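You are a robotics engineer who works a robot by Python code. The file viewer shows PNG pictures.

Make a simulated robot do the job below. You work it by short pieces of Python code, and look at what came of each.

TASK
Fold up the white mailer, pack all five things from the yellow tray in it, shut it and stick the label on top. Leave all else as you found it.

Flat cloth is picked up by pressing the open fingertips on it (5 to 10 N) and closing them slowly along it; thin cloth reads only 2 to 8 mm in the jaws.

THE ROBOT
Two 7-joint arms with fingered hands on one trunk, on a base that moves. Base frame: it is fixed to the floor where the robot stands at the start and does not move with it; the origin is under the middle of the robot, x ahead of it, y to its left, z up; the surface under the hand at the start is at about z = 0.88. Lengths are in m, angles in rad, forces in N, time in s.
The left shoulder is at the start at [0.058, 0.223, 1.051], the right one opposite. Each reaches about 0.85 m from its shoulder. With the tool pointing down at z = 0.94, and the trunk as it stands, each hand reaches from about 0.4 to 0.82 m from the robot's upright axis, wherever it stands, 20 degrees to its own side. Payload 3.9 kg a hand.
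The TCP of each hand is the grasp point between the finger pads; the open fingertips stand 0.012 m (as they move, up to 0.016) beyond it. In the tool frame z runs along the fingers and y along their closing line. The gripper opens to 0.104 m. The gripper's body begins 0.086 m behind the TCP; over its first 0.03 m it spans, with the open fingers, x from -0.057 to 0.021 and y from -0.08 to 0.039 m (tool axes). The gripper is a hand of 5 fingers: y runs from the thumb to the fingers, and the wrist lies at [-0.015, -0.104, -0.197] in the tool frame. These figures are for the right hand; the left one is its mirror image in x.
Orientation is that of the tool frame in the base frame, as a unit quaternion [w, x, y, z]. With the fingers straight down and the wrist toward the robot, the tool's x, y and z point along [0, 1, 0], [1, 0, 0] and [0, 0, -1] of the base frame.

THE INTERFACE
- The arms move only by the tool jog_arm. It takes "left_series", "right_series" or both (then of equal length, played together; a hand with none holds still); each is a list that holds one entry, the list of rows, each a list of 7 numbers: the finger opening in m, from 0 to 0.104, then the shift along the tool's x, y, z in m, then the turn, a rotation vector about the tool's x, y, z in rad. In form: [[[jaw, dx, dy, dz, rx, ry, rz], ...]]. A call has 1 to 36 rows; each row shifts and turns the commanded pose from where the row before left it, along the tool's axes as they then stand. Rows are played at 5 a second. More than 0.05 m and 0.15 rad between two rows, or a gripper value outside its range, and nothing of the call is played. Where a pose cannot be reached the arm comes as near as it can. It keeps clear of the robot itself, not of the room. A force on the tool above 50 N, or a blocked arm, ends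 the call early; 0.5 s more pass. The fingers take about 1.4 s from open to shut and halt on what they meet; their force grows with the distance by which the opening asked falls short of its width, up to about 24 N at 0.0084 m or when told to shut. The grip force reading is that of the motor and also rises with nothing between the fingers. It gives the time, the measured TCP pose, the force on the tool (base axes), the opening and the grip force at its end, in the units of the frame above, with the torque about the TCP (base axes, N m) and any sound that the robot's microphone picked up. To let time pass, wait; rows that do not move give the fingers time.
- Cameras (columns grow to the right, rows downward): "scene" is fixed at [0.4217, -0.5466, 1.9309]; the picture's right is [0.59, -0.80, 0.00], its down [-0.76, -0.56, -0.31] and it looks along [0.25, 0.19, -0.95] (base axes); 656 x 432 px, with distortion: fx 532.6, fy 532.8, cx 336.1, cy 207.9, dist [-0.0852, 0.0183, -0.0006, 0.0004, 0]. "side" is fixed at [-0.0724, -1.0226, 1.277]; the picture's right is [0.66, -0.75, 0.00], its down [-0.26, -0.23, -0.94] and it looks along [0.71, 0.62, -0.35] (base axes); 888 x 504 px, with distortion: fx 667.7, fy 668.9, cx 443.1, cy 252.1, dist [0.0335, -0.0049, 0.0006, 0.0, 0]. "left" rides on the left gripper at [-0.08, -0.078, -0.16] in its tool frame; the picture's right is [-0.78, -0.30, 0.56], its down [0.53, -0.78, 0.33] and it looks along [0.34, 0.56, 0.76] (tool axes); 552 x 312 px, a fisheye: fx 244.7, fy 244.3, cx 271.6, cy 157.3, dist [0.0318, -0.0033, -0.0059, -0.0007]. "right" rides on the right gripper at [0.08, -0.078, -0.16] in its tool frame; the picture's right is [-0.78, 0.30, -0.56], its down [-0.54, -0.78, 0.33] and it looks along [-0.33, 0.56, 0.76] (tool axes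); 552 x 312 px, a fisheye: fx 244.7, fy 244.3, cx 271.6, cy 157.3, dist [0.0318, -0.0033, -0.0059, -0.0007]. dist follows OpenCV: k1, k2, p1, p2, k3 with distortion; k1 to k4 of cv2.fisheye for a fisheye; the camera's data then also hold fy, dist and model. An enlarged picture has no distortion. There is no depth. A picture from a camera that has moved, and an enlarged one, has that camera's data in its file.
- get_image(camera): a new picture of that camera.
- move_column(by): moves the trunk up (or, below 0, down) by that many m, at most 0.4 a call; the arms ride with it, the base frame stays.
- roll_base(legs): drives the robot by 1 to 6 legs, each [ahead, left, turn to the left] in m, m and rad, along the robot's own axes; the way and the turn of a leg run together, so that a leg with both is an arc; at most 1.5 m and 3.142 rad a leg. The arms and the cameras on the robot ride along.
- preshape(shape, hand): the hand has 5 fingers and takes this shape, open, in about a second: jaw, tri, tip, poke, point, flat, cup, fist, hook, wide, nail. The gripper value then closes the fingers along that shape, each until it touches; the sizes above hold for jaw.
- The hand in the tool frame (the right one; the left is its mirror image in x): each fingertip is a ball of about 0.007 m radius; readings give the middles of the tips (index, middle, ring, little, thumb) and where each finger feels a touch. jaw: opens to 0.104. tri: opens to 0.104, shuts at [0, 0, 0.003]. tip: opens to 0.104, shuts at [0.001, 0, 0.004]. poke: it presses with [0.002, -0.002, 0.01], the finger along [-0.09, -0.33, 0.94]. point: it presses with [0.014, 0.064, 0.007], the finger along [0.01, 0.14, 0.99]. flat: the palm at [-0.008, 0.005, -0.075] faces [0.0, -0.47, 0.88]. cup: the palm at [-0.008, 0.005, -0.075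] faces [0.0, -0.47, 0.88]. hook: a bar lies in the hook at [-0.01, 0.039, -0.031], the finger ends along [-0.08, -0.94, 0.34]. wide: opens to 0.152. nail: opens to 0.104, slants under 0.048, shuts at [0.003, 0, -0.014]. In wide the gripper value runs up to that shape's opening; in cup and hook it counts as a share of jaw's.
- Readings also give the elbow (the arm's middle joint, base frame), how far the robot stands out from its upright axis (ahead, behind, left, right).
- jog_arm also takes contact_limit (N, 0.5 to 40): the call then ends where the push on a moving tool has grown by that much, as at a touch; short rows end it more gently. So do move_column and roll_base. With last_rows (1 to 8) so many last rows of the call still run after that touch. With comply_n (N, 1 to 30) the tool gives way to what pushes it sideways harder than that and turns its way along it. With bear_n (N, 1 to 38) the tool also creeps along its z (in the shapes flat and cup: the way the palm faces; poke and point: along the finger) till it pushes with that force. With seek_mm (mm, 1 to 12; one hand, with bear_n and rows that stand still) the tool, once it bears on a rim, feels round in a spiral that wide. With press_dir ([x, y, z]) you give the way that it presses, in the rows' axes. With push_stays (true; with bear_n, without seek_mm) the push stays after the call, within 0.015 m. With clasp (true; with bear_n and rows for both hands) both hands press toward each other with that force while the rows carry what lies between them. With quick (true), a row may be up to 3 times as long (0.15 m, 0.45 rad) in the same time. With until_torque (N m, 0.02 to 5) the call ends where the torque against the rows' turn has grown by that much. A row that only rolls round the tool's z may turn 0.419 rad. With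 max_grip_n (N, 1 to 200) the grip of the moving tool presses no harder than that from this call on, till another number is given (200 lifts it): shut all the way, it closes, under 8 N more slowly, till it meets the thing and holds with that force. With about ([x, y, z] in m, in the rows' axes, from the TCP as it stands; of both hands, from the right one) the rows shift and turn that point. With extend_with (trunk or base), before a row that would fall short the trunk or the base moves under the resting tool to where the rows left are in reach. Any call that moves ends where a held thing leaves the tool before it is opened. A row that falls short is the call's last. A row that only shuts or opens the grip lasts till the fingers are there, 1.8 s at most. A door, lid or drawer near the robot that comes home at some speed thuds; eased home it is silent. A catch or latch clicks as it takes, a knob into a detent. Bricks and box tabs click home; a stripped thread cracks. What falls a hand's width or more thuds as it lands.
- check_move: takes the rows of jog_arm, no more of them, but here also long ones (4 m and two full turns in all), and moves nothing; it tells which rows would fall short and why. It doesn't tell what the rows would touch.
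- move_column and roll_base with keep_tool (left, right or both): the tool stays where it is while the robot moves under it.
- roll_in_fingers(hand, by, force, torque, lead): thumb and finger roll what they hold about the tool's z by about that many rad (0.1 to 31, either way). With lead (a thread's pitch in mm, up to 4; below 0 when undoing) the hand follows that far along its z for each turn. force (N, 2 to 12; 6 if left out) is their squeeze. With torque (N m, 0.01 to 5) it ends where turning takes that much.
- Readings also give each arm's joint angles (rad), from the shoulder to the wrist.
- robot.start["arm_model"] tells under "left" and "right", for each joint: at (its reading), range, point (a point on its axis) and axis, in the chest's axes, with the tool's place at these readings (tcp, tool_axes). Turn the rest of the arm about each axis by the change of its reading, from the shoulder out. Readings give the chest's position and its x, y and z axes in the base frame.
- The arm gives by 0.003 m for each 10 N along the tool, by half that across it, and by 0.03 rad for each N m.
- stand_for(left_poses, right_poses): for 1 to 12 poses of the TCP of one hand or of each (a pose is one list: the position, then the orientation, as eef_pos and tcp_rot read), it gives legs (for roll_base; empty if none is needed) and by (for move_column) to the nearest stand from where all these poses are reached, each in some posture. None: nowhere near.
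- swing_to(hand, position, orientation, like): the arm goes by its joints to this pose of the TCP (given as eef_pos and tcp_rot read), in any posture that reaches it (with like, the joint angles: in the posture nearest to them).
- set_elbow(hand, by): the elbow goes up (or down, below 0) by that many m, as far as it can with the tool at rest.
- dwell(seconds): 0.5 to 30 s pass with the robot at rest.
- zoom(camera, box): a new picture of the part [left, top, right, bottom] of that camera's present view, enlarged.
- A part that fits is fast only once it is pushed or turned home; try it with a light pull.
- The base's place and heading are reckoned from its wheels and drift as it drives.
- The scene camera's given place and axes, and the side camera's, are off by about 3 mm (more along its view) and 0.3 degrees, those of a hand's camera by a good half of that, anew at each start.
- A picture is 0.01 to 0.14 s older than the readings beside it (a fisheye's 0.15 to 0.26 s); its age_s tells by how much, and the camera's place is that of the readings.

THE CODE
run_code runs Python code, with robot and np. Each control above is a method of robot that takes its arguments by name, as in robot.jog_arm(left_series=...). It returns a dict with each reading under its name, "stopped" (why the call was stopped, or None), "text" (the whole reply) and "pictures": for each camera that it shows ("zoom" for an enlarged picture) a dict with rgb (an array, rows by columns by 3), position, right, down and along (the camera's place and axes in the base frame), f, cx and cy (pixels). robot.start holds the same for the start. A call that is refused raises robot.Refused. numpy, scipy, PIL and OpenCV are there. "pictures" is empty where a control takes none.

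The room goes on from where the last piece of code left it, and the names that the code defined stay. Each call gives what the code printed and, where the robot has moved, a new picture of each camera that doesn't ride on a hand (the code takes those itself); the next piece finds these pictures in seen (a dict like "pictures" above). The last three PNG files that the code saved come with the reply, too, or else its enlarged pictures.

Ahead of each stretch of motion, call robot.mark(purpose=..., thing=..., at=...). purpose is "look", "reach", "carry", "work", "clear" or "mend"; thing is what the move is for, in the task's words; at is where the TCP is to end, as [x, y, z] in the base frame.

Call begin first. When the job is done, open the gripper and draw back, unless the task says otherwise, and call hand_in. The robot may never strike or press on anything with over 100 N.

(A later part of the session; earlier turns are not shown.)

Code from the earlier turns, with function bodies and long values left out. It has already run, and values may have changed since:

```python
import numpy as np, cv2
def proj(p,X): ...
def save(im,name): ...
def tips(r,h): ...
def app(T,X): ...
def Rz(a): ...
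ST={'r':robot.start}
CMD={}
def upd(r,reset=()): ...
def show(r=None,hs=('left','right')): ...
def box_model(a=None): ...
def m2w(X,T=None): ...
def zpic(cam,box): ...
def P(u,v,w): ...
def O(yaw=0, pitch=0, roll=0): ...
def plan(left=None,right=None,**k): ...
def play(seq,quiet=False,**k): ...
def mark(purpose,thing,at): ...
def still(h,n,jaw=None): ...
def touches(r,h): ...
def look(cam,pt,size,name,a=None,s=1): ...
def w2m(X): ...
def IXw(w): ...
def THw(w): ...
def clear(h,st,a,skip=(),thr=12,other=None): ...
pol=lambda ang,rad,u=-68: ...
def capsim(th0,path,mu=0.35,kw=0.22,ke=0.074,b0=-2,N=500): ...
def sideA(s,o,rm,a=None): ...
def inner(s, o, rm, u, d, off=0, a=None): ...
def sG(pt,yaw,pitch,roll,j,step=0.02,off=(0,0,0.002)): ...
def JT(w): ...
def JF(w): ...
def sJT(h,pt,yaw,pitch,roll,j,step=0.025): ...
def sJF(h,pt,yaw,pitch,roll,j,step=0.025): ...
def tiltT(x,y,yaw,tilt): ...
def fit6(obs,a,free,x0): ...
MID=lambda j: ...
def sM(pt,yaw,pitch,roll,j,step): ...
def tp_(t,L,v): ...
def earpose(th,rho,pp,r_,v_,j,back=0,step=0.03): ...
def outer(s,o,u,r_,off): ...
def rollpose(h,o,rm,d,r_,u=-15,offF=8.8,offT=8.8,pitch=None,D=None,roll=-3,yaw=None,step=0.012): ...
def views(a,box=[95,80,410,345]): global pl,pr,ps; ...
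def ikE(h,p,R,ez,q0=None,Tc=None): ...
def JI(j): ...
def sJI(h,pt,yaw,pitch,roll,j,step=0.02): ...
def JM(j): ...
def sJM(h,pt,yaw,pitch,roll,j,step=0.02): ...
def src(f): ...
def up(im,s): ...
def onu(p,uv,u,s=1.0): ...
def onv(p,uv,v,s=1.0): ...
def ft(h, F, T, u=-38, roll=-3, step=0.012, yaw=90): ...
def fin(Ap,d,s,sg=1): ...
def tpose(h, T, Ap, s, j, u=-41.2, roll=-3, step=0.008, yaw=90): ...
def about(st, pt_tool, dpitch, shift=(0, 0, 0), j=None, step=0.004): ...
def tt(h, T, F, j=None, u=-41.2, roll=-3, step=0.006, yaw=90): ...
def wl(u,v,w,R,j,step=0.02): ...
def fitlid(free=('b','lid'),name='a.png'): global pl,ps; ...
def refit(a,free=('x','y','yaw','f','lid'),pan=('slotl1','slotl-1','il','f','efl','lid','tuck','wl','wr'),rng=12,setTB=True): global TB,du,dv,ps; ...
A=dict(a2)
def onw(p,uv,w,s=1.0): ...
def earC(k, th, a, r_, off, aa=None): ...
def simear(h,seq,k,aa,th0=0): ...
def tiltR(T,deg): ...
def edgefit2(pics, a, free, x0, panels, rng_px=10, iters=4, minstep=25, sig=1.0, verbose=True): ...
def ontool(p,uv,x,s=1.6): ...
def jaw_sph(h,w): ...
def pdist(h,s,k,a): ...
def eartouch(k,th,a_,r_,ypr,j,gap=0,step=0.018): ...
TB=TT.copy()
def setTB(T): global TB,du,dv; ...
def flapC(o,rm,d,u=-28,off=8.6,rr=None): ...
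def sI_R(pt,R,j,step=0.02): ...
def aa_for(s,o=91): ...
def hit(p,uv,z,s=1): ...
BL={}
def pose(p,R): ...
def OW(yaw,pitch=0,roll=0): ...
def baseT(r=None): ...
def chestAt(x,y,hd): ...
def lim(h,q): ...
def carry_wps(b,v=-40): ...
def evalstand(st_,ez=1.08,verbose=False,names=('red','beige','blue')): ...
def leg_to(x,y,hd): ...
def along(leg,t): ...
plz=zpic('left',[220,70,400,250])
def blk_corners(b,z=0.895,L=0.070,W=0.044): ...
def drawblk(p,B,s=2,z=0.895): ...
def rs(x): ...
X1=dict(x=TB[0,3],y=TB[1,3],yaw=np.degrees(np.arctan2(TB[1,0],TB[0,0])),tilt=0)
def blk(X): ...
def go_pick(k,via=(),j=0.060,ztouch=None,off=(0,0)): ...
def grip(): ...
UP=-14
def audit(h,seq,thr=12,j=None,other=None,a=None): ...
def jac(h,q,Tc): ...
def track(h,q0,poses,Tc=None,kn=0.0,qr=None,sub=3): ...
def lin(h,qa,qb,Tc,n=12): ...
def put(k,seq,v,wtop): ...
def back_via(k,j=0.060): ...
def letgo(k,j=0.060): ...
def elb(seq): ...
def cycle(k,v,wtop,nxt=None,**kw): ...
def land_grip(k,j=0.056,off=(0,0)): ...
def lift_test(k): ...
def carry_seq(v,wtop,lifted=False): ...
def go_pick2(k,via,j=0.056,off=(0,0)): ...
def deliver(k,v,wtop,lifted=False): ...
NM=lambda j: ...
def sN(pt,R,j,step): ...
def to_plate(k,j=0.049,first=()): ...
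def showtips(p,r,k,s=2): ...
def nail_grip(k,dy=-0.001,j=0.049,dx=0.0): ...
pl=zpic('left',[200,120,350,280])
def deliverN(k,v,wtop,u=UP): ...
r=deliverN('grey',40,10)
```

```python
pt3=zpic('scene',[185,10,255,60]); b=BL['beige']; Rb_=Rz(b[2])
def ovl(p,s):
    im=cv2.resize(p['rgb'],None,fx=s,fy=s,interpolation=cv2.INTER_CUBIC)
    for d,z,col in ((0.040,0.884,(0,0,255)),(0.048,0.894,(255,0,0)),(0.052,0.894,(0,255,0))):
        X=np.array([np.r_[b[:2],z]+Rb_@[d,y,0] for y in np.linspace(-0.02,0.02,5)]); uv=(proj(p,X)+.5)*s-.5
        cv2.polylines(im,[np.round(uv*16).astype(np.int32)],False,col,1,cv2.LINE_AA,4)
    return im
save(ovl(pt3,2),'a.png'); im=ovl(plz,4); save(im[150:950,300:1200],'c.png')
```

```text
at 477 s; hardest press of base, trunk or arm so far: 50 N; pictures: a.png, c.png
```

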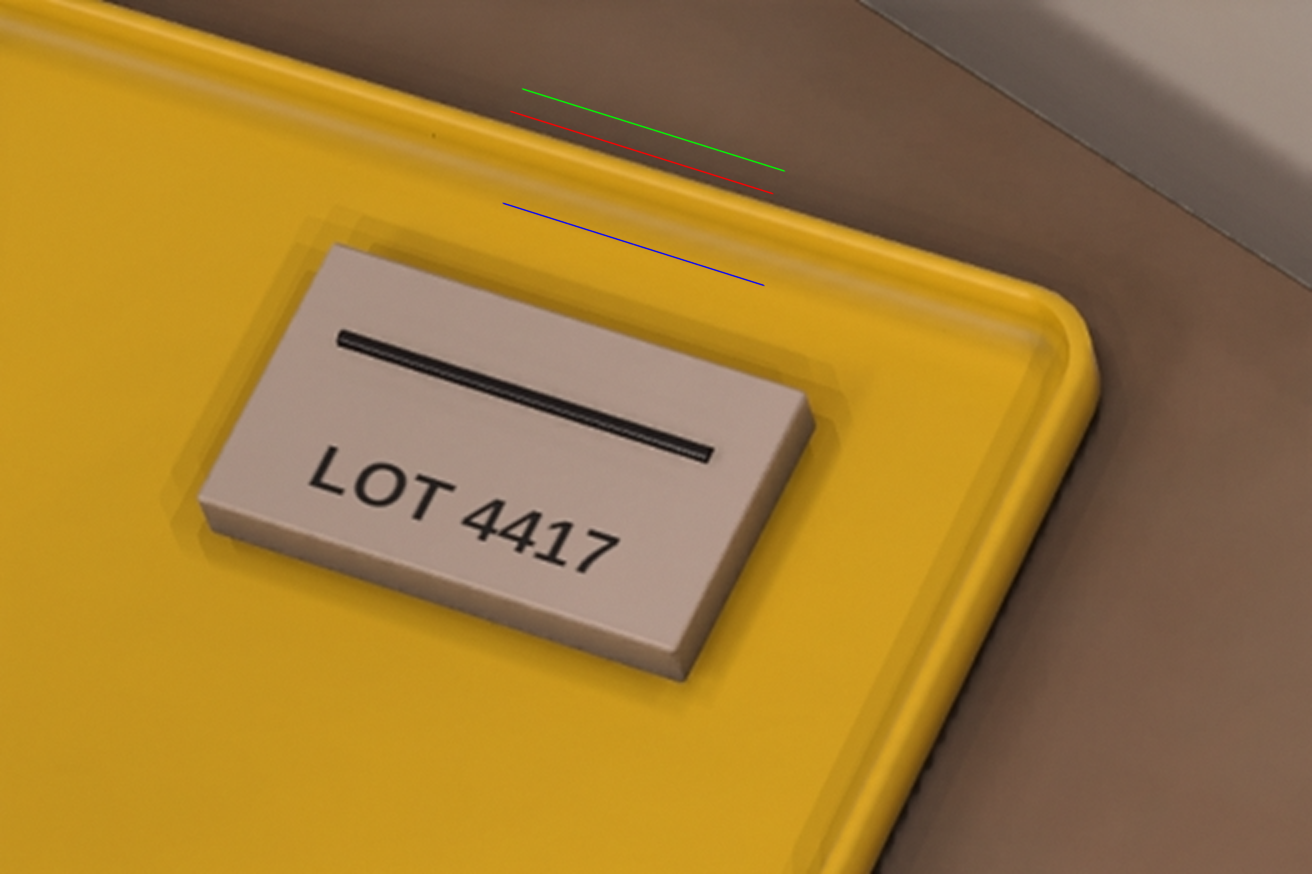

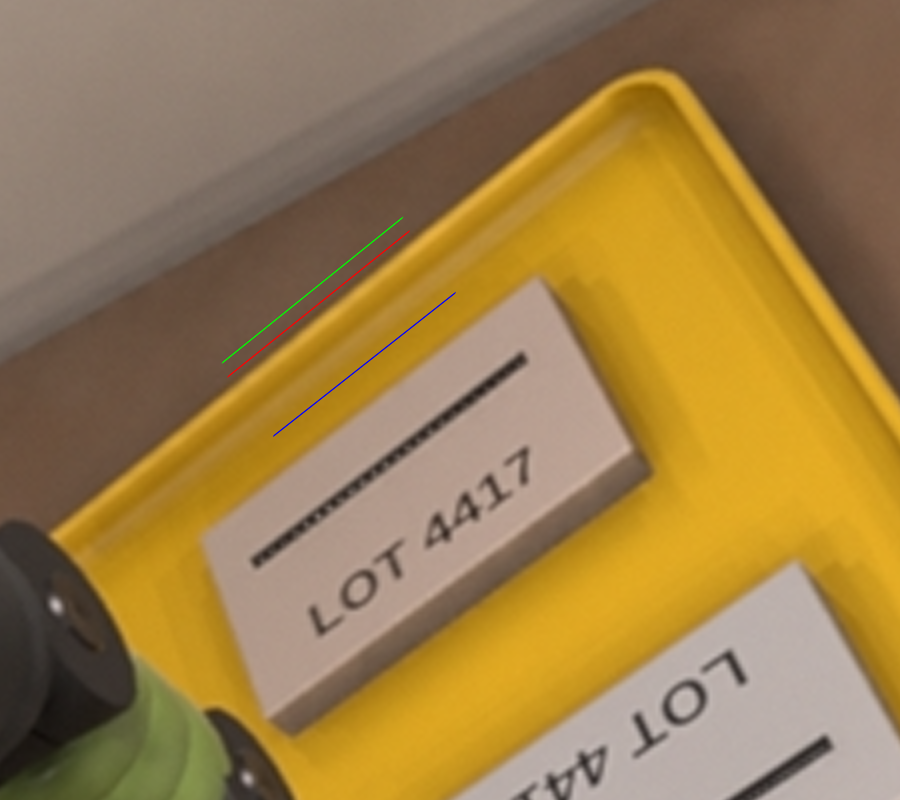

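```python
mark('clear','grey thing in the white mailer',CMD['left'][0]+[0,0,0.003])
r=play({'left':[[CMD['left'][0]+[0,0,0.001*i],CMD['left'][1],0.049] for i in (0,1,3)]},quiet=True); print(r['left_gripper_width'],touches(r,'left'))
b=BL['beige']; R=OW(b[2],0,0); ex=Rz(b[2])@np.array([1.,0,0]); j=0.049
def sIx(pt,step): return [np.array(pt)-R@(IXw(j)*[-1,1,1]),R,j,step]
tp=np.r_[b[:2],0]-0.003*ex; m=w2m(tp+[0,0,0.9]); y0=b[2]-X1['yaw']; c=CMD['left'][0]
W=[[c+[0,0,0.012],CMD['left'][1],j,0.012],wl(UP,40,70,O(-90),j,0.035),wl(UP,75,102,O(-88,1),j,0.04),wl(5,205,106,O(-76,4),j,0.04),wl(100,285,100,O(-48,5),j,0.04),wl(260,292,80,O(y0-20,3),j,0.04),sIx(tp+[-0.004,0,0.935],0.03),sIx(tp+[0,0,0.904],0.012)]
seq=plan(left=W,astep=0.14); a_=audit('left',seq,thr=12,other=CMD['right']); e_=elb(seq); print(a_,e_)
if e_[0]>1.04 and e_[1]<0.001:
    mark('reach','beige thing in the yellow tray',W[-1][0])
    r=play(seq,quiet=True)
    r=play(plan(left=[sIx(tp+[0,0,0.893],0.003)]),contact_limit=1.5,quiet=True); show(r,('left',)); print(touches(r,'left'),r['left_elbow'])
    pl=zpic('left',[200,120,350,280]); save(showtips(pl,ST['r'],'beige'),'c.png')
```

```text
0.049 {}
{} (np.float64(1.058), np.float64(0.0), array([ 1.76,  0.58, -1.47,  0.95,  1.04, -1.23,  0.87]))
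t 486.6 stopped stopped in row 4 (left hand): the force on the tool changed by as much as was asked; the commanded pose now lies on the row's line, as far along as the tool got
  | left joints allow a turn about the tool's z of: [1.047, -0.698]
  | hardest press of base, trunk or arm so far: 50 N
  | stops so far: 1
  | stopped in row 4 (left hand): the force on the tool changed by as much as was asked; the commanded pose now lies on the row's line, as far along as the tool got
left uvz [412.7 290.7 886.2] F [-0.5  0.4  2.4] w 0.0489 gf 0.0 nail q [ 1.75  0.58 -1.46  0.95  1.03 -1.22  0.86] cmd-meas [0. 0. 0.] 0.0
    idx [444.1 287.6 898.5] mid [409.5 299.7 934.5] thumb [380.8 291.5 900.6] {'left_touch': [[-0.0044, 0.0293, -0.0062], None, None, None, None]}
{'idx': [441.7, 284.6, 10.4]} [0.4623, 0.257, 1.0571]
at 487 s; hardest press of base, trunk or arm so far: 50 N; pictures: scene, side, c.png
```

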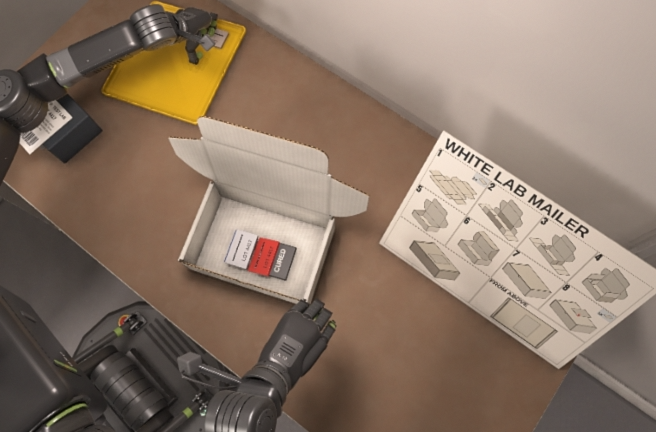

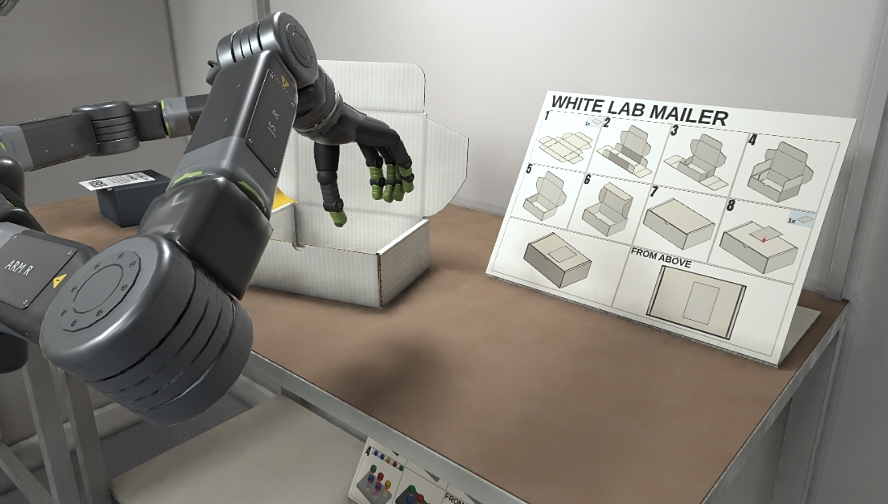

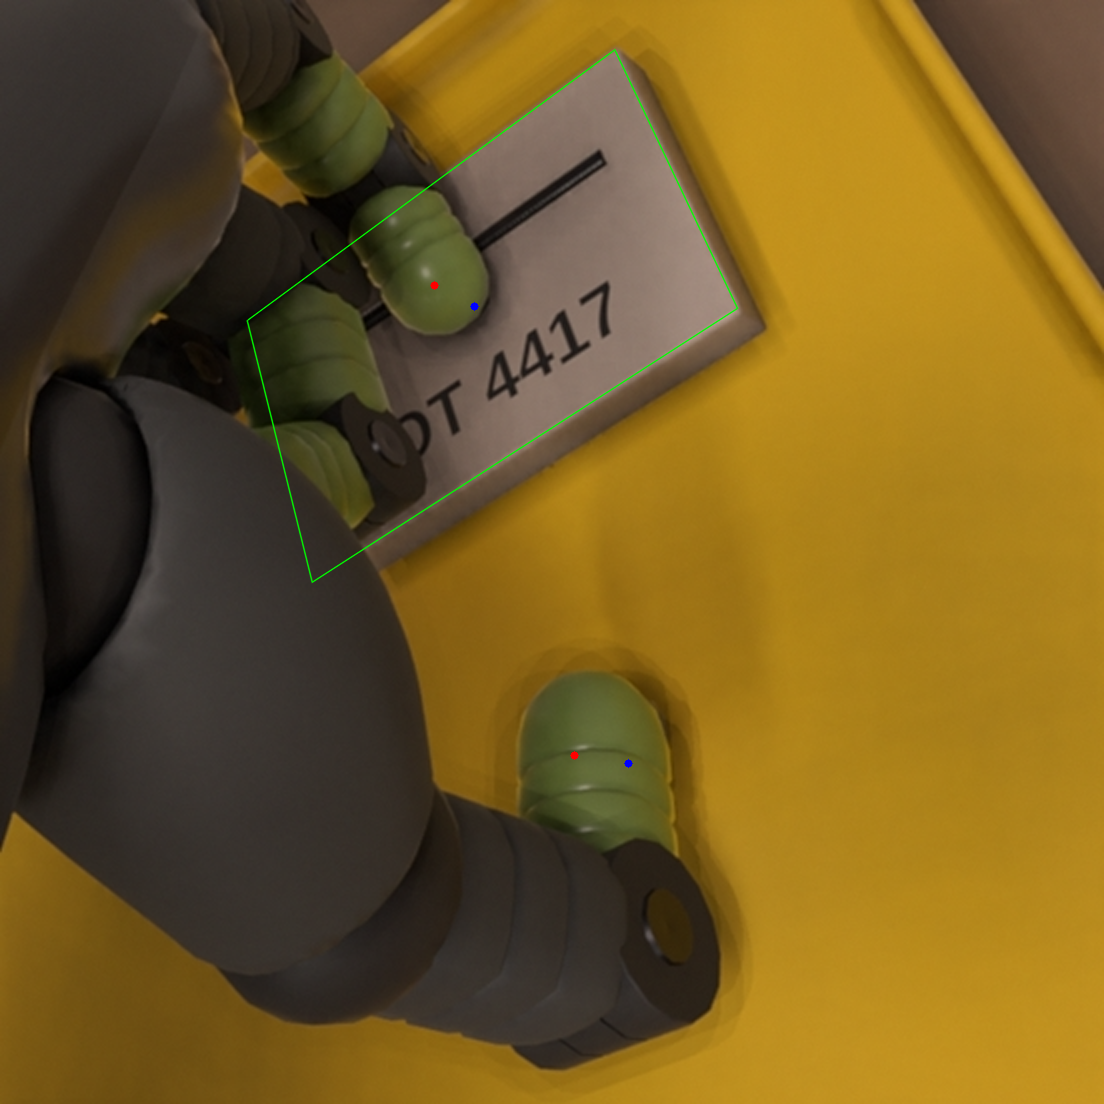

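```python
c,R=CMD['left'][:2]
mark('work','beige thing in the yellow tray',c-0.026*ex)
r=play(plan(left=[[c-0.026*ex,R,j,0.007]]),bear_n=3,quiet=True); print(r['left_eef_pos'],r['left_contact_force'],touches(r,'left'))
BL['beige']=BL['beige']-np.r_[0.025*ex[:2],0]
c=CMD['left'][0]; hov=sN(np.r_[BL['beige'][:2],0.9035],R,j,0.012)
mark('reach','beige thing in the yellow tray',hov[0])
r=play(plan(left=[[c+[0,0,0.005],R,j,0.003],hov]),quiet=True); r=robot.dwell(seconds=0.5); upd(r,['left'])
pl=zpic('left',[200,120,350,280]); save(showtips(pl,ST['r'],'beige'),'c.png'); print(r['left_eef_pos'],np.round(tips(r,'left')[[0,4]],4),BL['beige'])
```

```text
[0.8135, 0.13, 0.8865] [0.3, 0.5, 3.3] {'idx': [413.7, 284.8, 9.6]}
[0.8435, 0.1431, 0.8884] [[0.8745 0.1514 0.9021]
 [0.8132 0.1334 0.9031]] [ 0.84536807  0.14114449 16.49009618]
at 490 s; hardest press of base, trunk or arm so far: 50 N; pictures: scene, side, c.png
```

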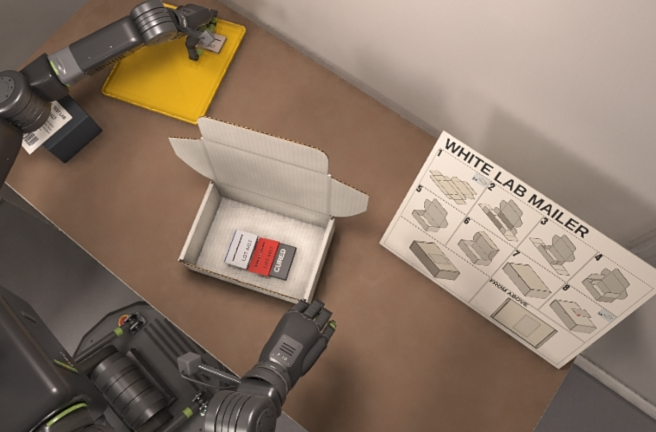

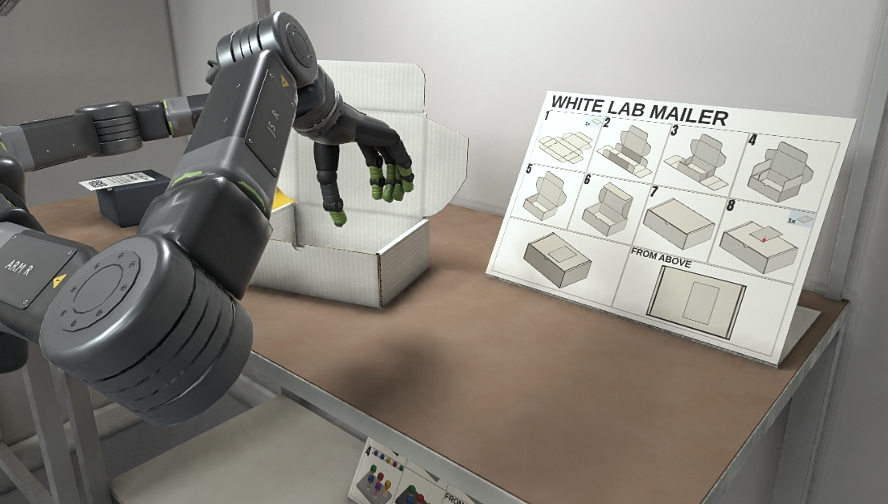

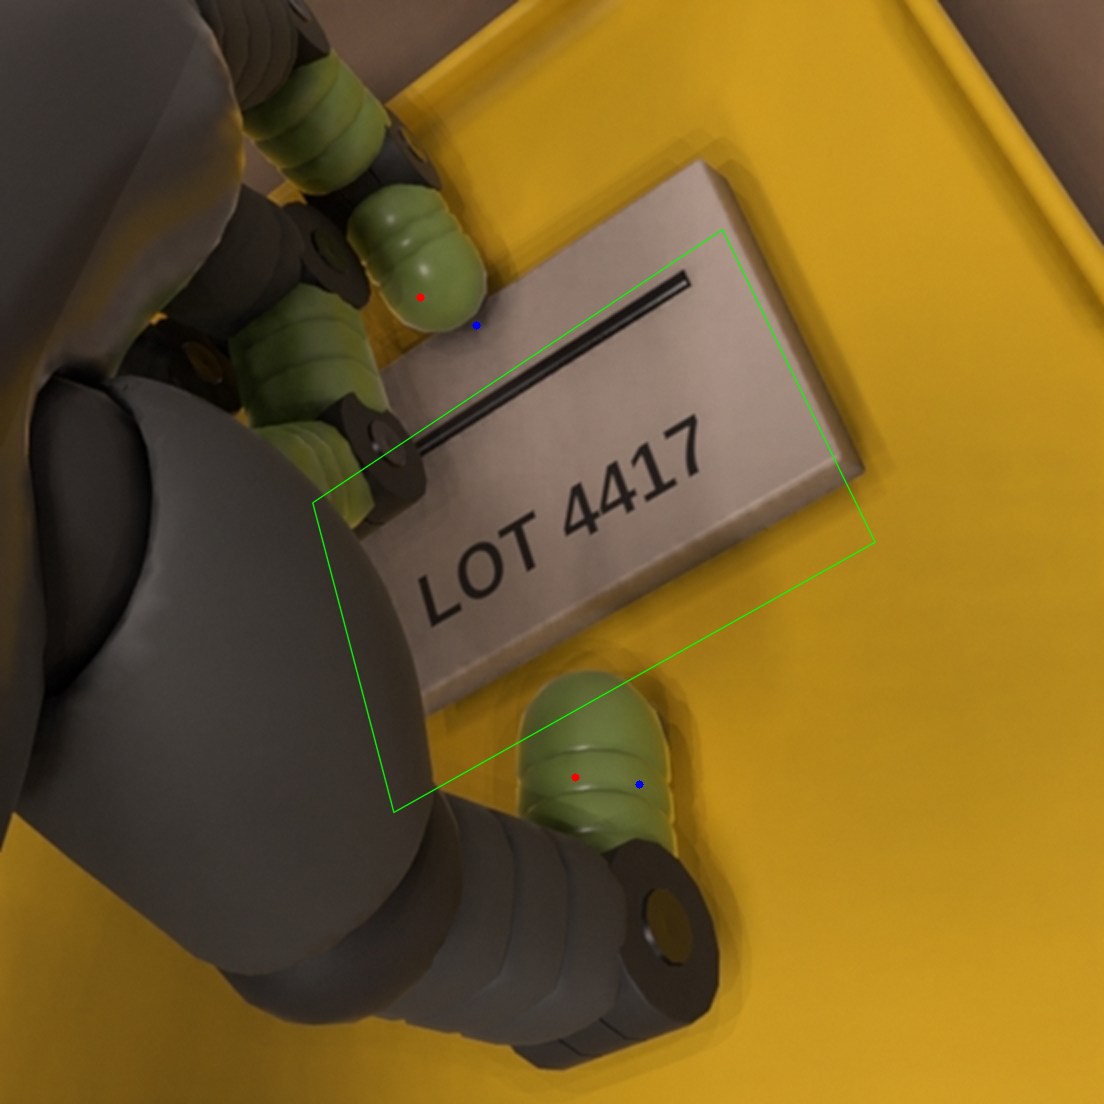

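```python
a_=hit(pl,(700,161),0.8895,2); b_=hit(pl,(840,457),0.8895,2); c_=hit(pl,(425,694),0.8895,2); d_=hit(pl,(385,371),0.8895,2)
L=(c_-b_)/np.linalg.norm(c_-b_)+(d_-a_)/np.linalg.norm(d_-a_); L/=np.linalg.norm(L); cen=(a_+b_)/2+0.035*L; yaw=np.degrees(np.arctan2(L[1],L[0]))-90
print(cen,yaw,np.linalg.norm(a_-b_))
# the same reading on the grey picture gave an offset of about 0; keep it
BL['beige']=np.r_[cen[:2],yaw]; b=BL['beige']; Rb_=Rz(b[2])
pt3=zpic('scene',[185,10,255,70]); 
def ovl(p,s):
    im=drawblk(p,[b],s=s,z=0.8895)
    for d,z,col in ((0.056,0.893,(255,0,0)),(0.061,0.893,(0,0,255))):
        X=np.array([np.r_[b[:2],z]+Rb_@[d,y,0] for y in np.linspace(-0.06,0.02,5)]); uv=(proj(p,X)+.5)*s-.5
        cv2.polylines(im,[np.round(uv*16).astype(np.int32)],False,col,1,cv2.LINE_AA,4)
    return im
save(ovl(pt3,2),'a.png'); save(ovl(pl,2),'c.png')
```

```text
[0.85611545 0.14325459 0.8895    ] 15.585109903359594 0.04398516916980547
at 490 s; hardest press of base, trunk or arm so far: 50 N; pictures: a.png, c.png
```

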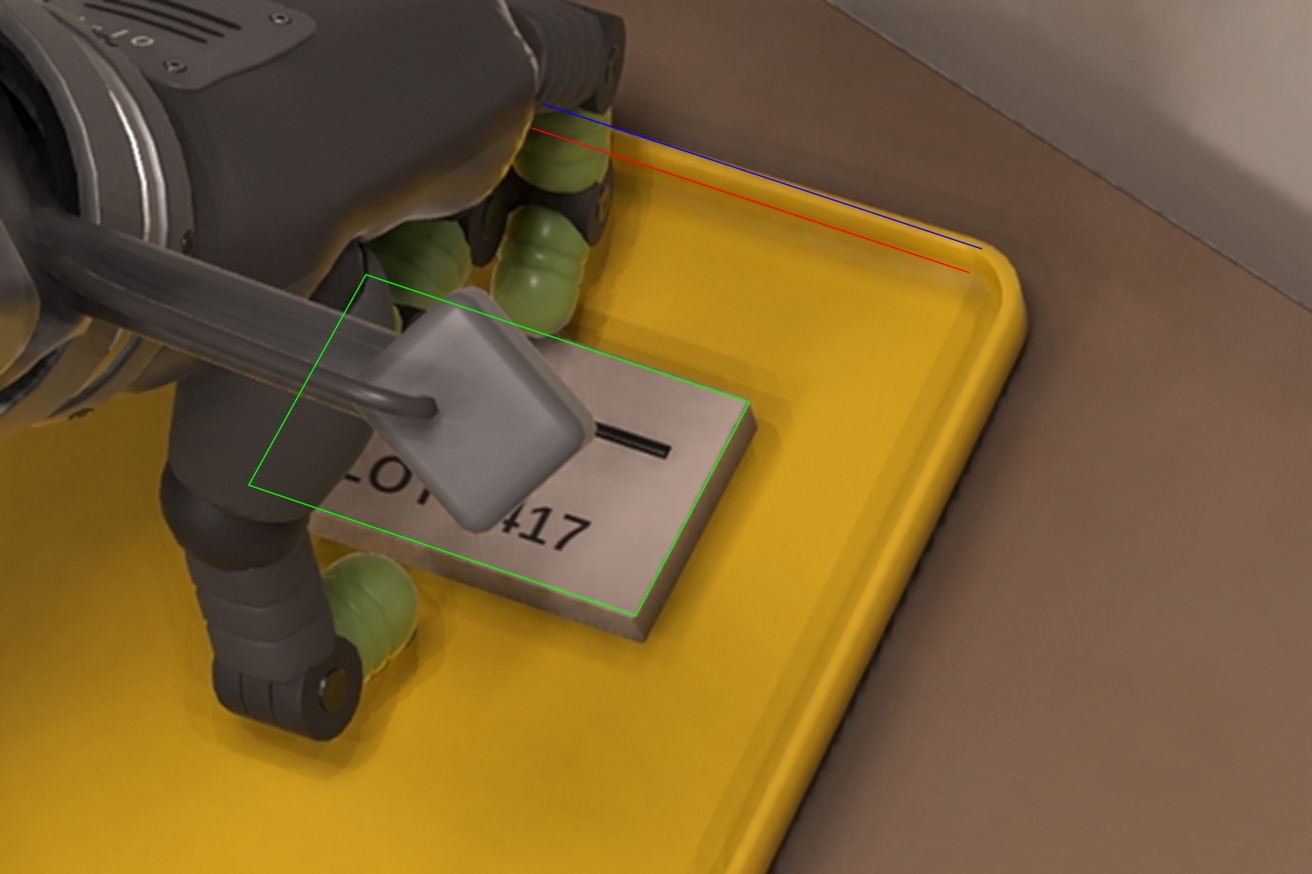

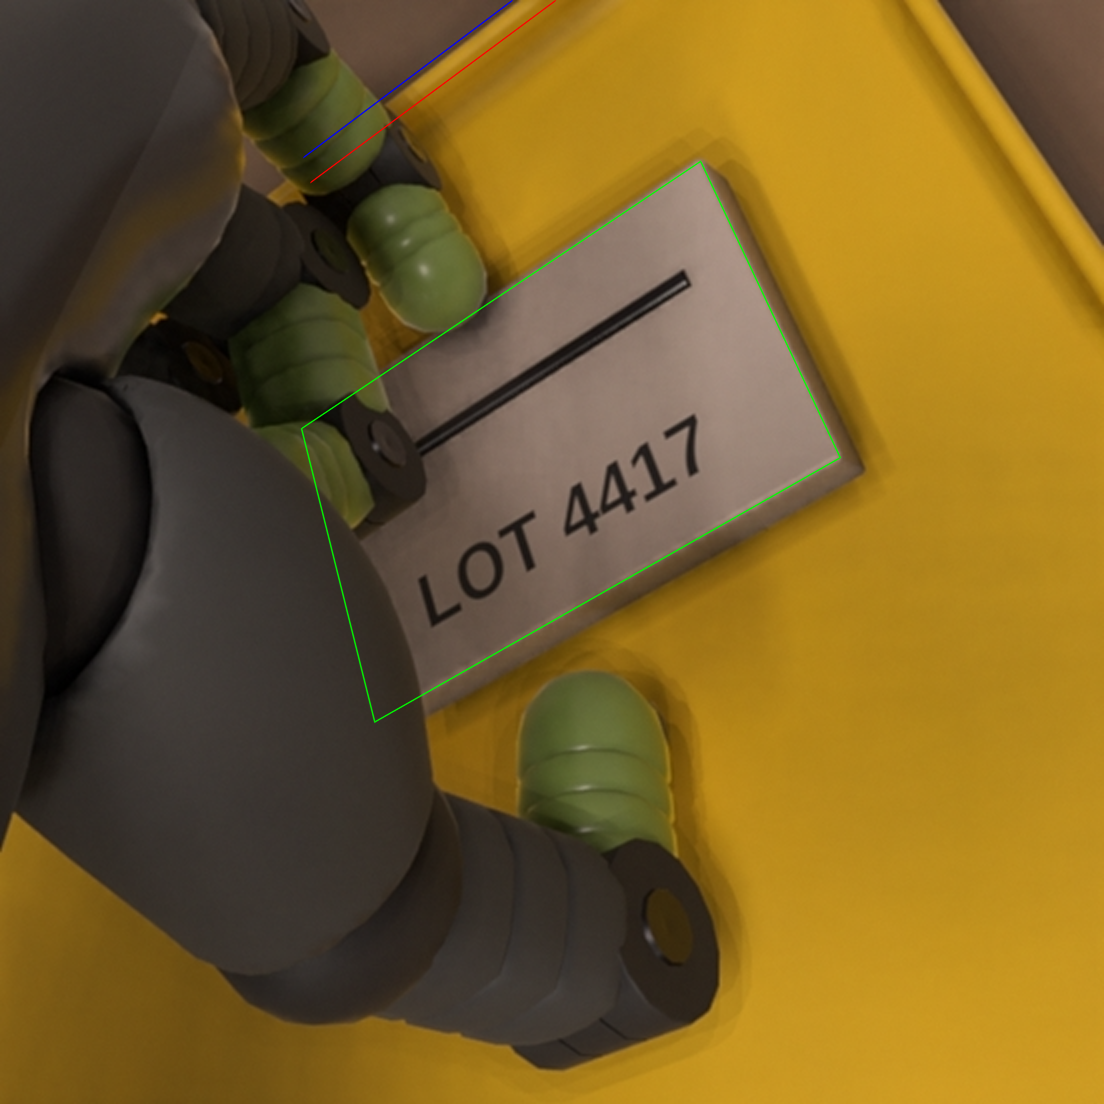

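```python
c,R=CMD['left'][:2]
mark('reach','beige thing in the yellow tray',c+R@np.array([-0.002,0.0111,0.011]))
r=play(plan(left=[[c+R@np.array([-0.002,0.0111,0.001]),R,j,0.006]]),quiet=True)
r=nail_grip('beige',dy=0)
pl=zpic('left',[200,120,350,280]); save(showtips(pl,ST['r'],'beige'),'c.png')
```

```text
touch True [0.8575, 0.1437, 0.8778] {'idx': [459.9, 282.9, 1.0]}
land [0.8572, 0.1438, 0.8775] [ 0.  -0.3  3.2] {'idx': [459.6, 284.1, 1.3], 'th': [403.9, 293.3, -0.3]}
grip 0.0412 5.9 [ 0.6 -0.4  1.8] {'idx': [453.7, 284.6, 7.1], 'th': [409.1, 289.4, 10.2]} [[458.4, 285.8, 10.0], [403.9, 289.6, 10.5]]
at 494 s; hardest press of base, trunk or arm so far: 50 N; pictures: scene, side, c.png
```

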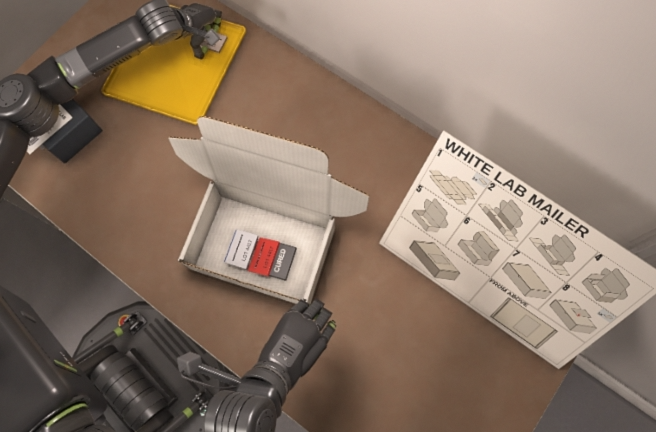

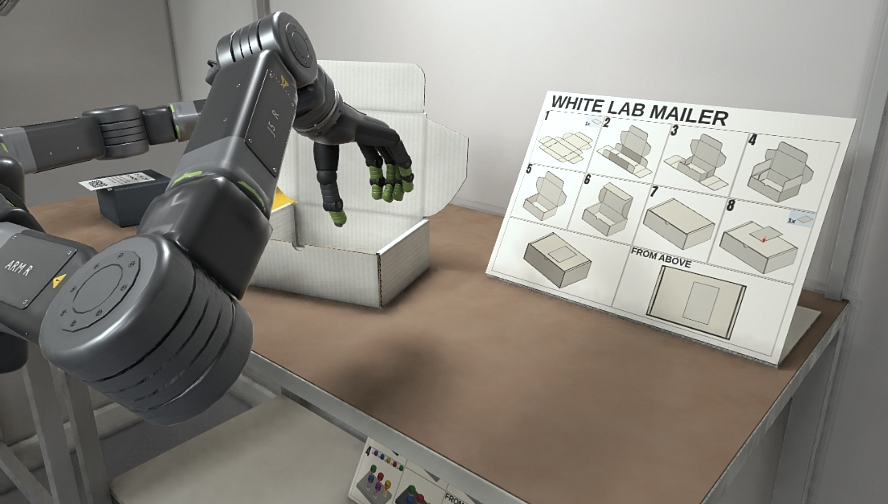

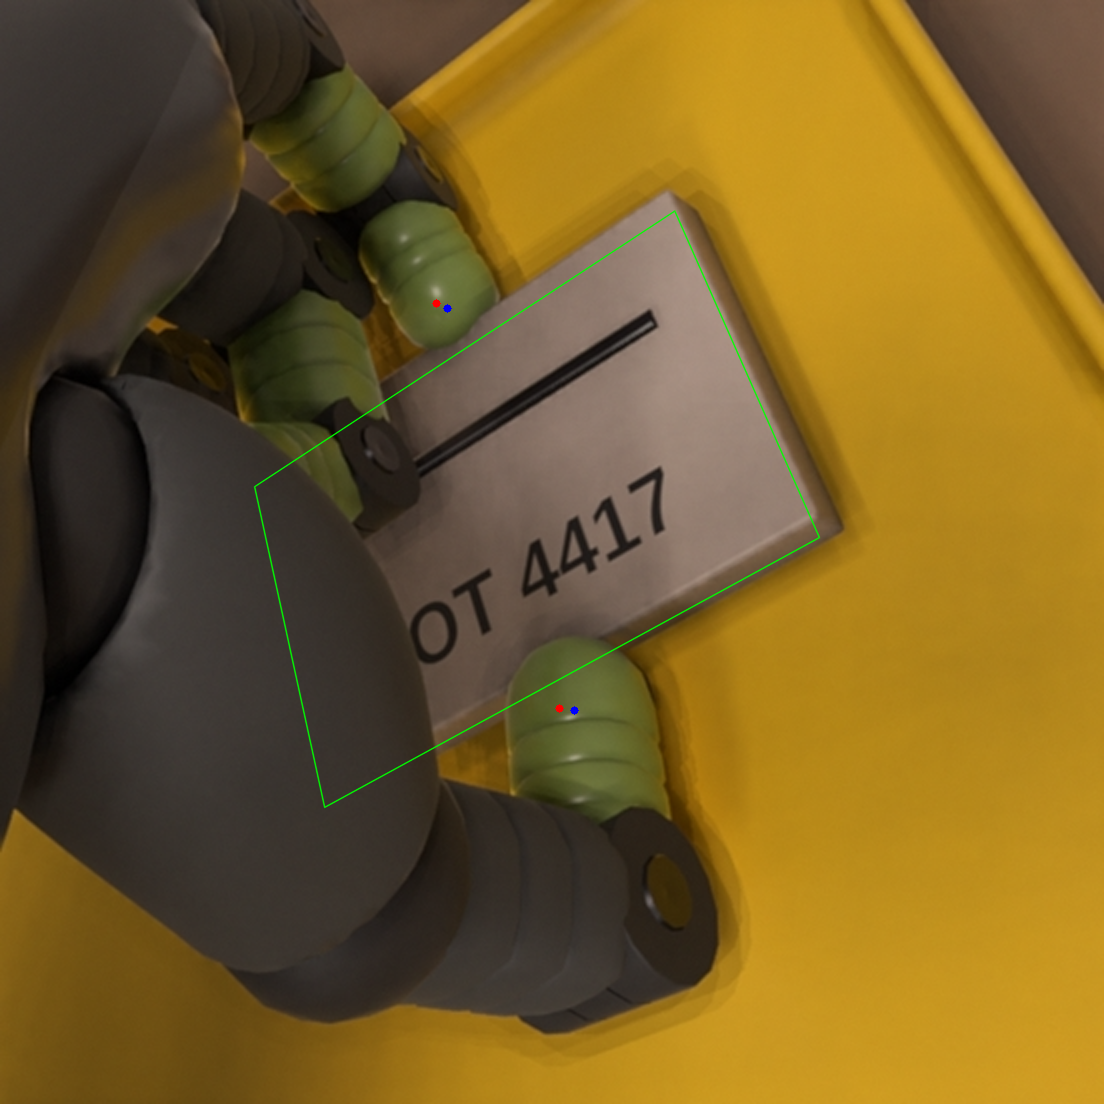

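```python
r=deliverN('beige',39,16)
p=look('right',P(-10,20,20),60,'b.png')
```

```text
{} (np.float64(1.05), np.float64(0.0), array([ 1.73,  0.29, -1.41,  1.72,  1.36, -1.12,  0.38]))
over None 0.041 6.1 [-0.6  0.9 -0.3] [0.4813, 0.1648, 1.0515] []
t 501.5 stopped stopped in row 6 (left hand): the force on the tool changed by as much as was asked; the commanded pose now lies on the row's line, as far along as the tool got
  | left joints allow a turn about the tool's z of: [2.094, -2.443]
  | hardest press of base, trunk or arm so far: 50 N
  | stops so far: 1
  | stopped in row 6 (left hand): the force on the tool changed by as much as was asked; the commanded pose now lies on the row's line, as far along as the tool got
left uvz [-14.8  38.  892.8] F [0.5 0.8 0.8] w 0.041 gf 5.7 nail q [ 1.72  0.29 -1.42  1.73  1.34 -1.12  0.39] cmd-meas [0. 0. 0.] 0.0
    idx [-15.6  10.6 906.6] mid [ -5.5  40.3 952.4] thumb [-15.8  65.5 908.1] {'left_touch': [[-0.0001, 0.023, -0.0142], None, None, None, [-0.0007, -0.0221, -0.0145]]}
at 501 s; hardest press of base, trunk or arm so far: 50 N; pictures: scene, side, b.png
```

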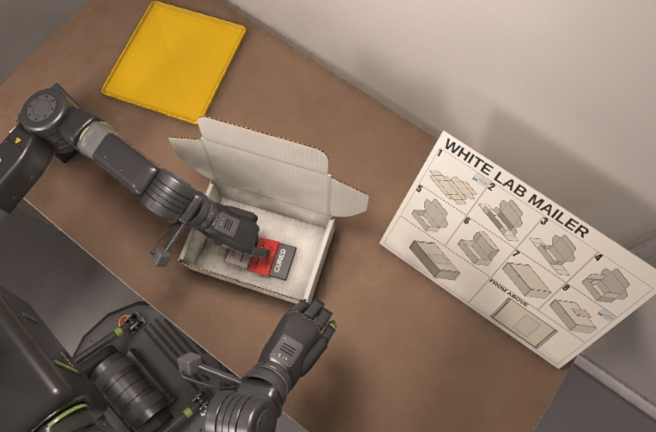

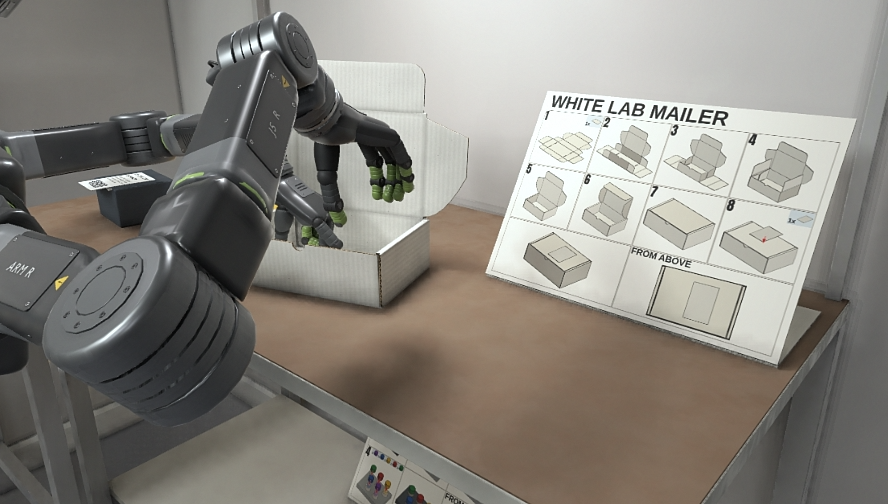

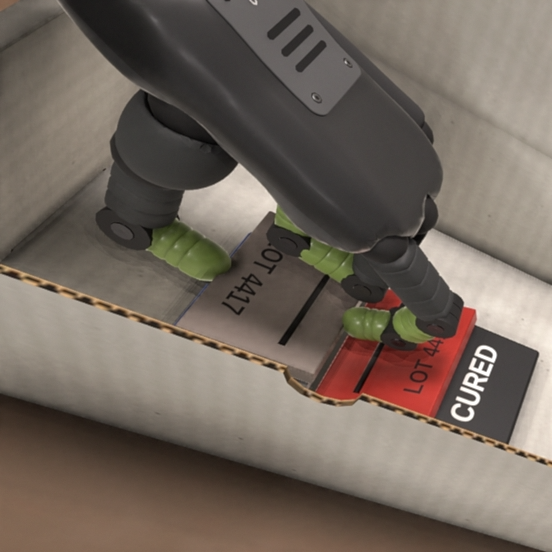

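```python
def wingpose(h,a,psi,beta=20,d=35,s=125,j=0.0,step=0.008,back=0.0,T=None):
    T=TB if T is None else T
    sg_=1 if h=='left' else -1; H=box_model(a)['w'+h[0]][0]; Rm=T[:3,:3]@H[:3,:3]; es,ed,m=Rm[:,0],sg_*Rm[:,1],Rm[:,2]
    b,p=np.radians(beta),np.radians(psi); y0=-m; z0=-(es*np.cos(b)+ed*np.sin(b)); z=z0*np.cos(p)-y0*np.sin(p); y=y0*np.cos(p)+z0*np.sin(p); R=np.c_[np.cross(y,z),y,z]
    pt=m2w(app(H,np.array([160+s,sg_*(114.5+d),-1.25])),T)-z0*back
    return [pt-R@[0,0,0.003],R,j,step]
def lidA(phi,th,tuck=0,b=None):
    a=dict(A); a['b']=A['b'] if b is None else b; a['lid']=180-phi-a['b']; a['wl']=a['wr']=th; a['tuck']=tuck; return a
PH0=180-A['b']-A['lid']; print(PH0)
def wingpath(h,ps0=-15,ps1=20,beta=20,n1=12,n2=10,ph1=44,phm=85):
    W=[]
    for t in np.linspace(0,1,n1+1): W.append(wingpose(h,lidA(PH0+(phm-PH0)*t,95*t),ps0+(ps1-ps0)*t,beta))
    for t in np.linspace(0,1,n2+1)[1:]: W.append(wingpose(h,lidA(phm+(ph1-phm)*t,95),ps1,beta))
    return W
def standT(u,v=0,dh=0,dz=0):
    p=P(u,v,0); T=chestAt(p[0],p[1],X1['yaw']+dh); T[2,3]+=dz; return T
def simpath(h,W,Tc,ez,verbose=False):
    q,err,el=ikE(h,W[0][0],W[0][1],ez,q0=np.array([1.8,0.7,-1.3,1.6,1.2,-1.5,0.8]),Tc=Tc)
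    o=track(h,q,W,Tc); m=min(lim(h,x[0])[0] for x in o); e=max(x[2] for x in o)
    if verbose:
        for x in o[::2]: print('   ',np.round(x[0],2),np.round(w2m(x[1])),round(x[2],4))
    return round(float(m),2),round(float(e),4),round(float(min(x[1][2] for x in o)),2),o
for u in (-520,-580,-640):
  for dz in (0,0.1):
    for ez in (1.05,1.15,1.22):
        print(u,dz,ez,simpath('right',wingpath('right'),standT(u,dz=dz),ez+dz)[:3])
simpath('right',wingpath('right'),standT(-580),1.15,True);
```

```text
96.7239778616695
-520 0 1.05 (0.0, 0.0545, 1.04)
-520 0 1.15 (0.0, 0.0545, 1.04)
-520 0 1.22 (0.0, 0.0215, 1.21)
-520 0.1 1.05 (0.0, 0.0361, 1.02)
-520 0.1 1.15 (0.0, 0.0361, 1.02)
-520 0.1 1.22 (0.0, 0.0231, 1.13)
-580 0 1.05 (0.0, 0.0105, 1.03)
-580 0 1.15 (0.0, 0.0072, 1.03)
-580 0 1.22 (0.0, 0.0208, 1.22)
-580 0.1 1.05 (0.0, 0.0013, 1.04)
-580 0.1 1.15 (0.0, 0.0059, 1.04)
-580 0.1 1.22 (0.0, 0.0278, 1.2)
-640 0 1.05 (0.0, 0.0088, 0.83)
-640 0 1.15 (0.0, 0.0012, 1.05)
-640 0 1.22 (0.0, 0.0207, 1.22)
-640 0.1 1.05 (0.01, 0.0, 1.06)
-640 0.1 1.15 (0.0, 0.0096, 1.06)
-640 0.1 1.22 (0.0, 0.0194, 1.19)
    [ 2.06  0.6  -1.5   1.24  1.43 -1.12  0.9 ] [-265. -387.  268.] 0.0
    [ 2.13  0.56 -1.57  1.3   1.33 -1.28  1.22] [-265. -375.  287.] 0.0
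    [ 2.17  0.5  -1.61  1.31  1.3  -1.44  1.49] [-262. -358.  301.] 0.0
    [ 2.19  0.44 -1.63  1.29  1.31 -1.58  1.75] [-258. -340.  310.] 0.0
    [ 2.2   0.38 -1.63  1.26  1.34 -1.7   2.  ] [-254. -323.  315.] 0.0
    [ 2.2   0.34 -1.61  1.24  1.38 -1.78  2.27] [-250. -311.  315.] 0.0
    [ 2.18  0.31 -1.59  1.23  1.41 -1.83  2.55] [-246. -302.  313.] 0.0
    [ 2.18  0.41 -1.6   1.49  1.33 -1.78  2.74] [-254. -332.  309.] 0.0
    [ 2.18  0.48 -1.62  1.71  1.23 -1.75  2.91] [-261. -353.  303.] 0.0
    [ 2.07  0.52 -1.56  1.9   1.03 -1.81  3.  ] [-255. -367.  274.] 0.0017
    [ 1.79  0.53 -1.33  2.05  0.69 -1.99  3.  ] [-240. -368.  196.] 0.0007
    [ 1.62  0.53 -1.29  2.16  0.4  -2.01  3.  ] [-240. -368.  147.] 0.0072
at 501 s; hardest press of base, trunk or arm so far: 50 N; pictures: none, as the robot has not moved
```

```python
def wingpose(h,a,psi,beta=20,d=56,s=118,j=0.0,step=0.008,back=0.0,T=None,fl=1):
    # fl=1: thumb on the outer face
    T=TB if T is None else T
    sg_=1 if h=='left' else -1; H=box_model(a)['w'+h[0]][0]; Rm=T[:3,:3]@H[:3,:3]; es,ed,m=Rm[:,0],sg_*Rm[:,1],Rm[:,2]
    b,p=np.radians(beta),np.radians(psi); y0=fl*m; z0=-(es*np.cos(b)+ed*np.sin(b)); z=z0*np.cos(p)-y0*np.sin(p); y=y0*np.cos(p)+z0*np.sin(p); R=np.c_[np.cross(y,z),y,z]
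    pt=m2w(app(H,np.array([160+s,sg_*(114.5+d),-1.25])),T)-z0*back
    return [pt-R@[0,0,0.003],R,j,step]
def wingpath(h,ps0=22,ps1=0,beta=25,n1=12,n2=10,ph1=36,phm=85):
    W=[]
    for t in np.linspace(0,1,n1+1): W.append(wingpose(h,lidA(PH0+(phm-PH0)*t,95*t),ps0+(ps1-ps0)*t,beta))
    for t in np.linspace(0,1,n2+1)[1:]: W.append(wingpose(h,lidA(phm+(ph1-phm)*t,95),ps1,beta))
    return W
def simpath(h,W,Tc,ez,verbose=False,q0=(1.9,0.6,-1.4,1.2,1.4,-1.3,-2.0)):
    q,err,el=ikE(h,W[0][0],W[0][1],ez,q0=np.array(q0),Tc=Tc)
    o=track(h,q,W,Tc); m=min(lim(h,x[0])[0] for x in o); e=max(x[2] for x in o)
    if verbose:
        for x in o[::2]: print('   ',np.round(x[0],2),np.round(w2m(x[1])),round(x[2],4))
    return round(float(m),2),round(float(e),4),round(float(min(x[1][2] for x in o)),2),o
for u in (-480,-520,-560,-600):
    for ez in (1.08,1.15,1.22):
        print(u,ez,simpath('right',wingpath('right'),standT(u),ez)[:3])
simpath('right',wingpath('right'),standT(-540),1.15,True);
W=wingpath('right')
for i in range(0,23,2):
    t=min(i/12,1); a=lidA(PH0+(85-PH0)*t if i<=12 else 85+(36-85)*(i-12)/10,95*t); ST['r']['right_shape']='jaw'
    print(i,np.round(w2m(W[i][0])),[c for c in clear('right',W[i][:2]+[0.003],a,thr=14) if not (c[1]=='wr' and c[0] in('thumb','fing'))])
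```

```text
-480 1.08 (0.0, 0.1123, 0.9)
-480 1.15 (0.0, 0.0677, 1.03)
-480 1.22 (0.0, 0.1142, 1.21)
-520 1.08 (0.0, 0.088, 0.83)
-520 1.15 (0.0, 0.0897, 0.82)
-520 1.22 (0.0, 1.2344, 0.76)
-560 1.08 (0.0, 1.1735, 1.04)
-560 1.15 (0.0, 0.6233, 1.17)
-560 1.22 (0.0, 1.1182, 1.03)
-600 1.08 (0.0, 1.0847, 1.03)
-600 1.15 (0.0, 0.2429, 1.02)
-600 1.22 (0.0, 1.1124, 1.04)
    [ 2.01  0.07 -0.19  0.16  0.74 -2.01 -2.9 ] [-183. -240.  282.] 0.0282
    [ 2.02  0.08 -0.19  0.16  0.75 -2.01 -2.77] [-184. -241.  285.] 0.0427
    [ 1.84  0.12 -0.15  0.59  0.95 -2.01 -2.16] [-170. -255.  230.] 0.0635
    [ 1.7   0.25 -0.38  0.97  1.35 -2.01 -1.67] [-172. -294.  184.] 0.0289
    [ 1.62  0.34 -0.45  1.24  1.44 -1.97 -1.32] [-180. -321.  159.] 0.0
    [ 1.54  0.36 -0.44  1.45  1.35 -1.86 -1.02] [-184. -328.  135.] 0.0
    [ 1.48  0.36 -0.44  1.63  1.2  -1.77 -0.74] [-188. -329.  116.] 0.0
    [ 1.36  0.43 -0.42  1.88  1.13 -1.69 -0.73] [-204. -348.   82.] 0.0
    [ 1.22  0.48 -0.41  2.09  1.03 -1.58 -0.75] [-226. -366.   48.] 0.0
    [ 1.06  0.54 -0.4   2.26  0.88 -1.44 -0.79] [-256. -381.   11.] 0.0
    [ 0.86  0.58 -0.4   2.39  0.71 -1.26 -0.86] [-297. -393.  -26.] 0.0
    [ 0.64  0.6  -0.41  2.45  0.51 -1.01 -0.96] [-348. -401.  -60.] 0.0
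0 [  99. -172.  197.] []
2 [  80. -169.  198.] []
4 [  62. -163.  199.] []
6 [  46. -153.  198.] []
8 [  33. -140.  197.] []
10 [  24. -125.  194.] []
12 [  19. -109.  192.] []
14 [   1. -109.  179.] []
16 [ -15. -109.  163.] []
18 [ -29. -109.  144.] []
20 [ -38. -109.  124.] []
22 [ -45. -109.  102.] []
at 501 s; hardest press of base, trunk or arm so far: 50 N; pictures: none, as the robot has not moved
```

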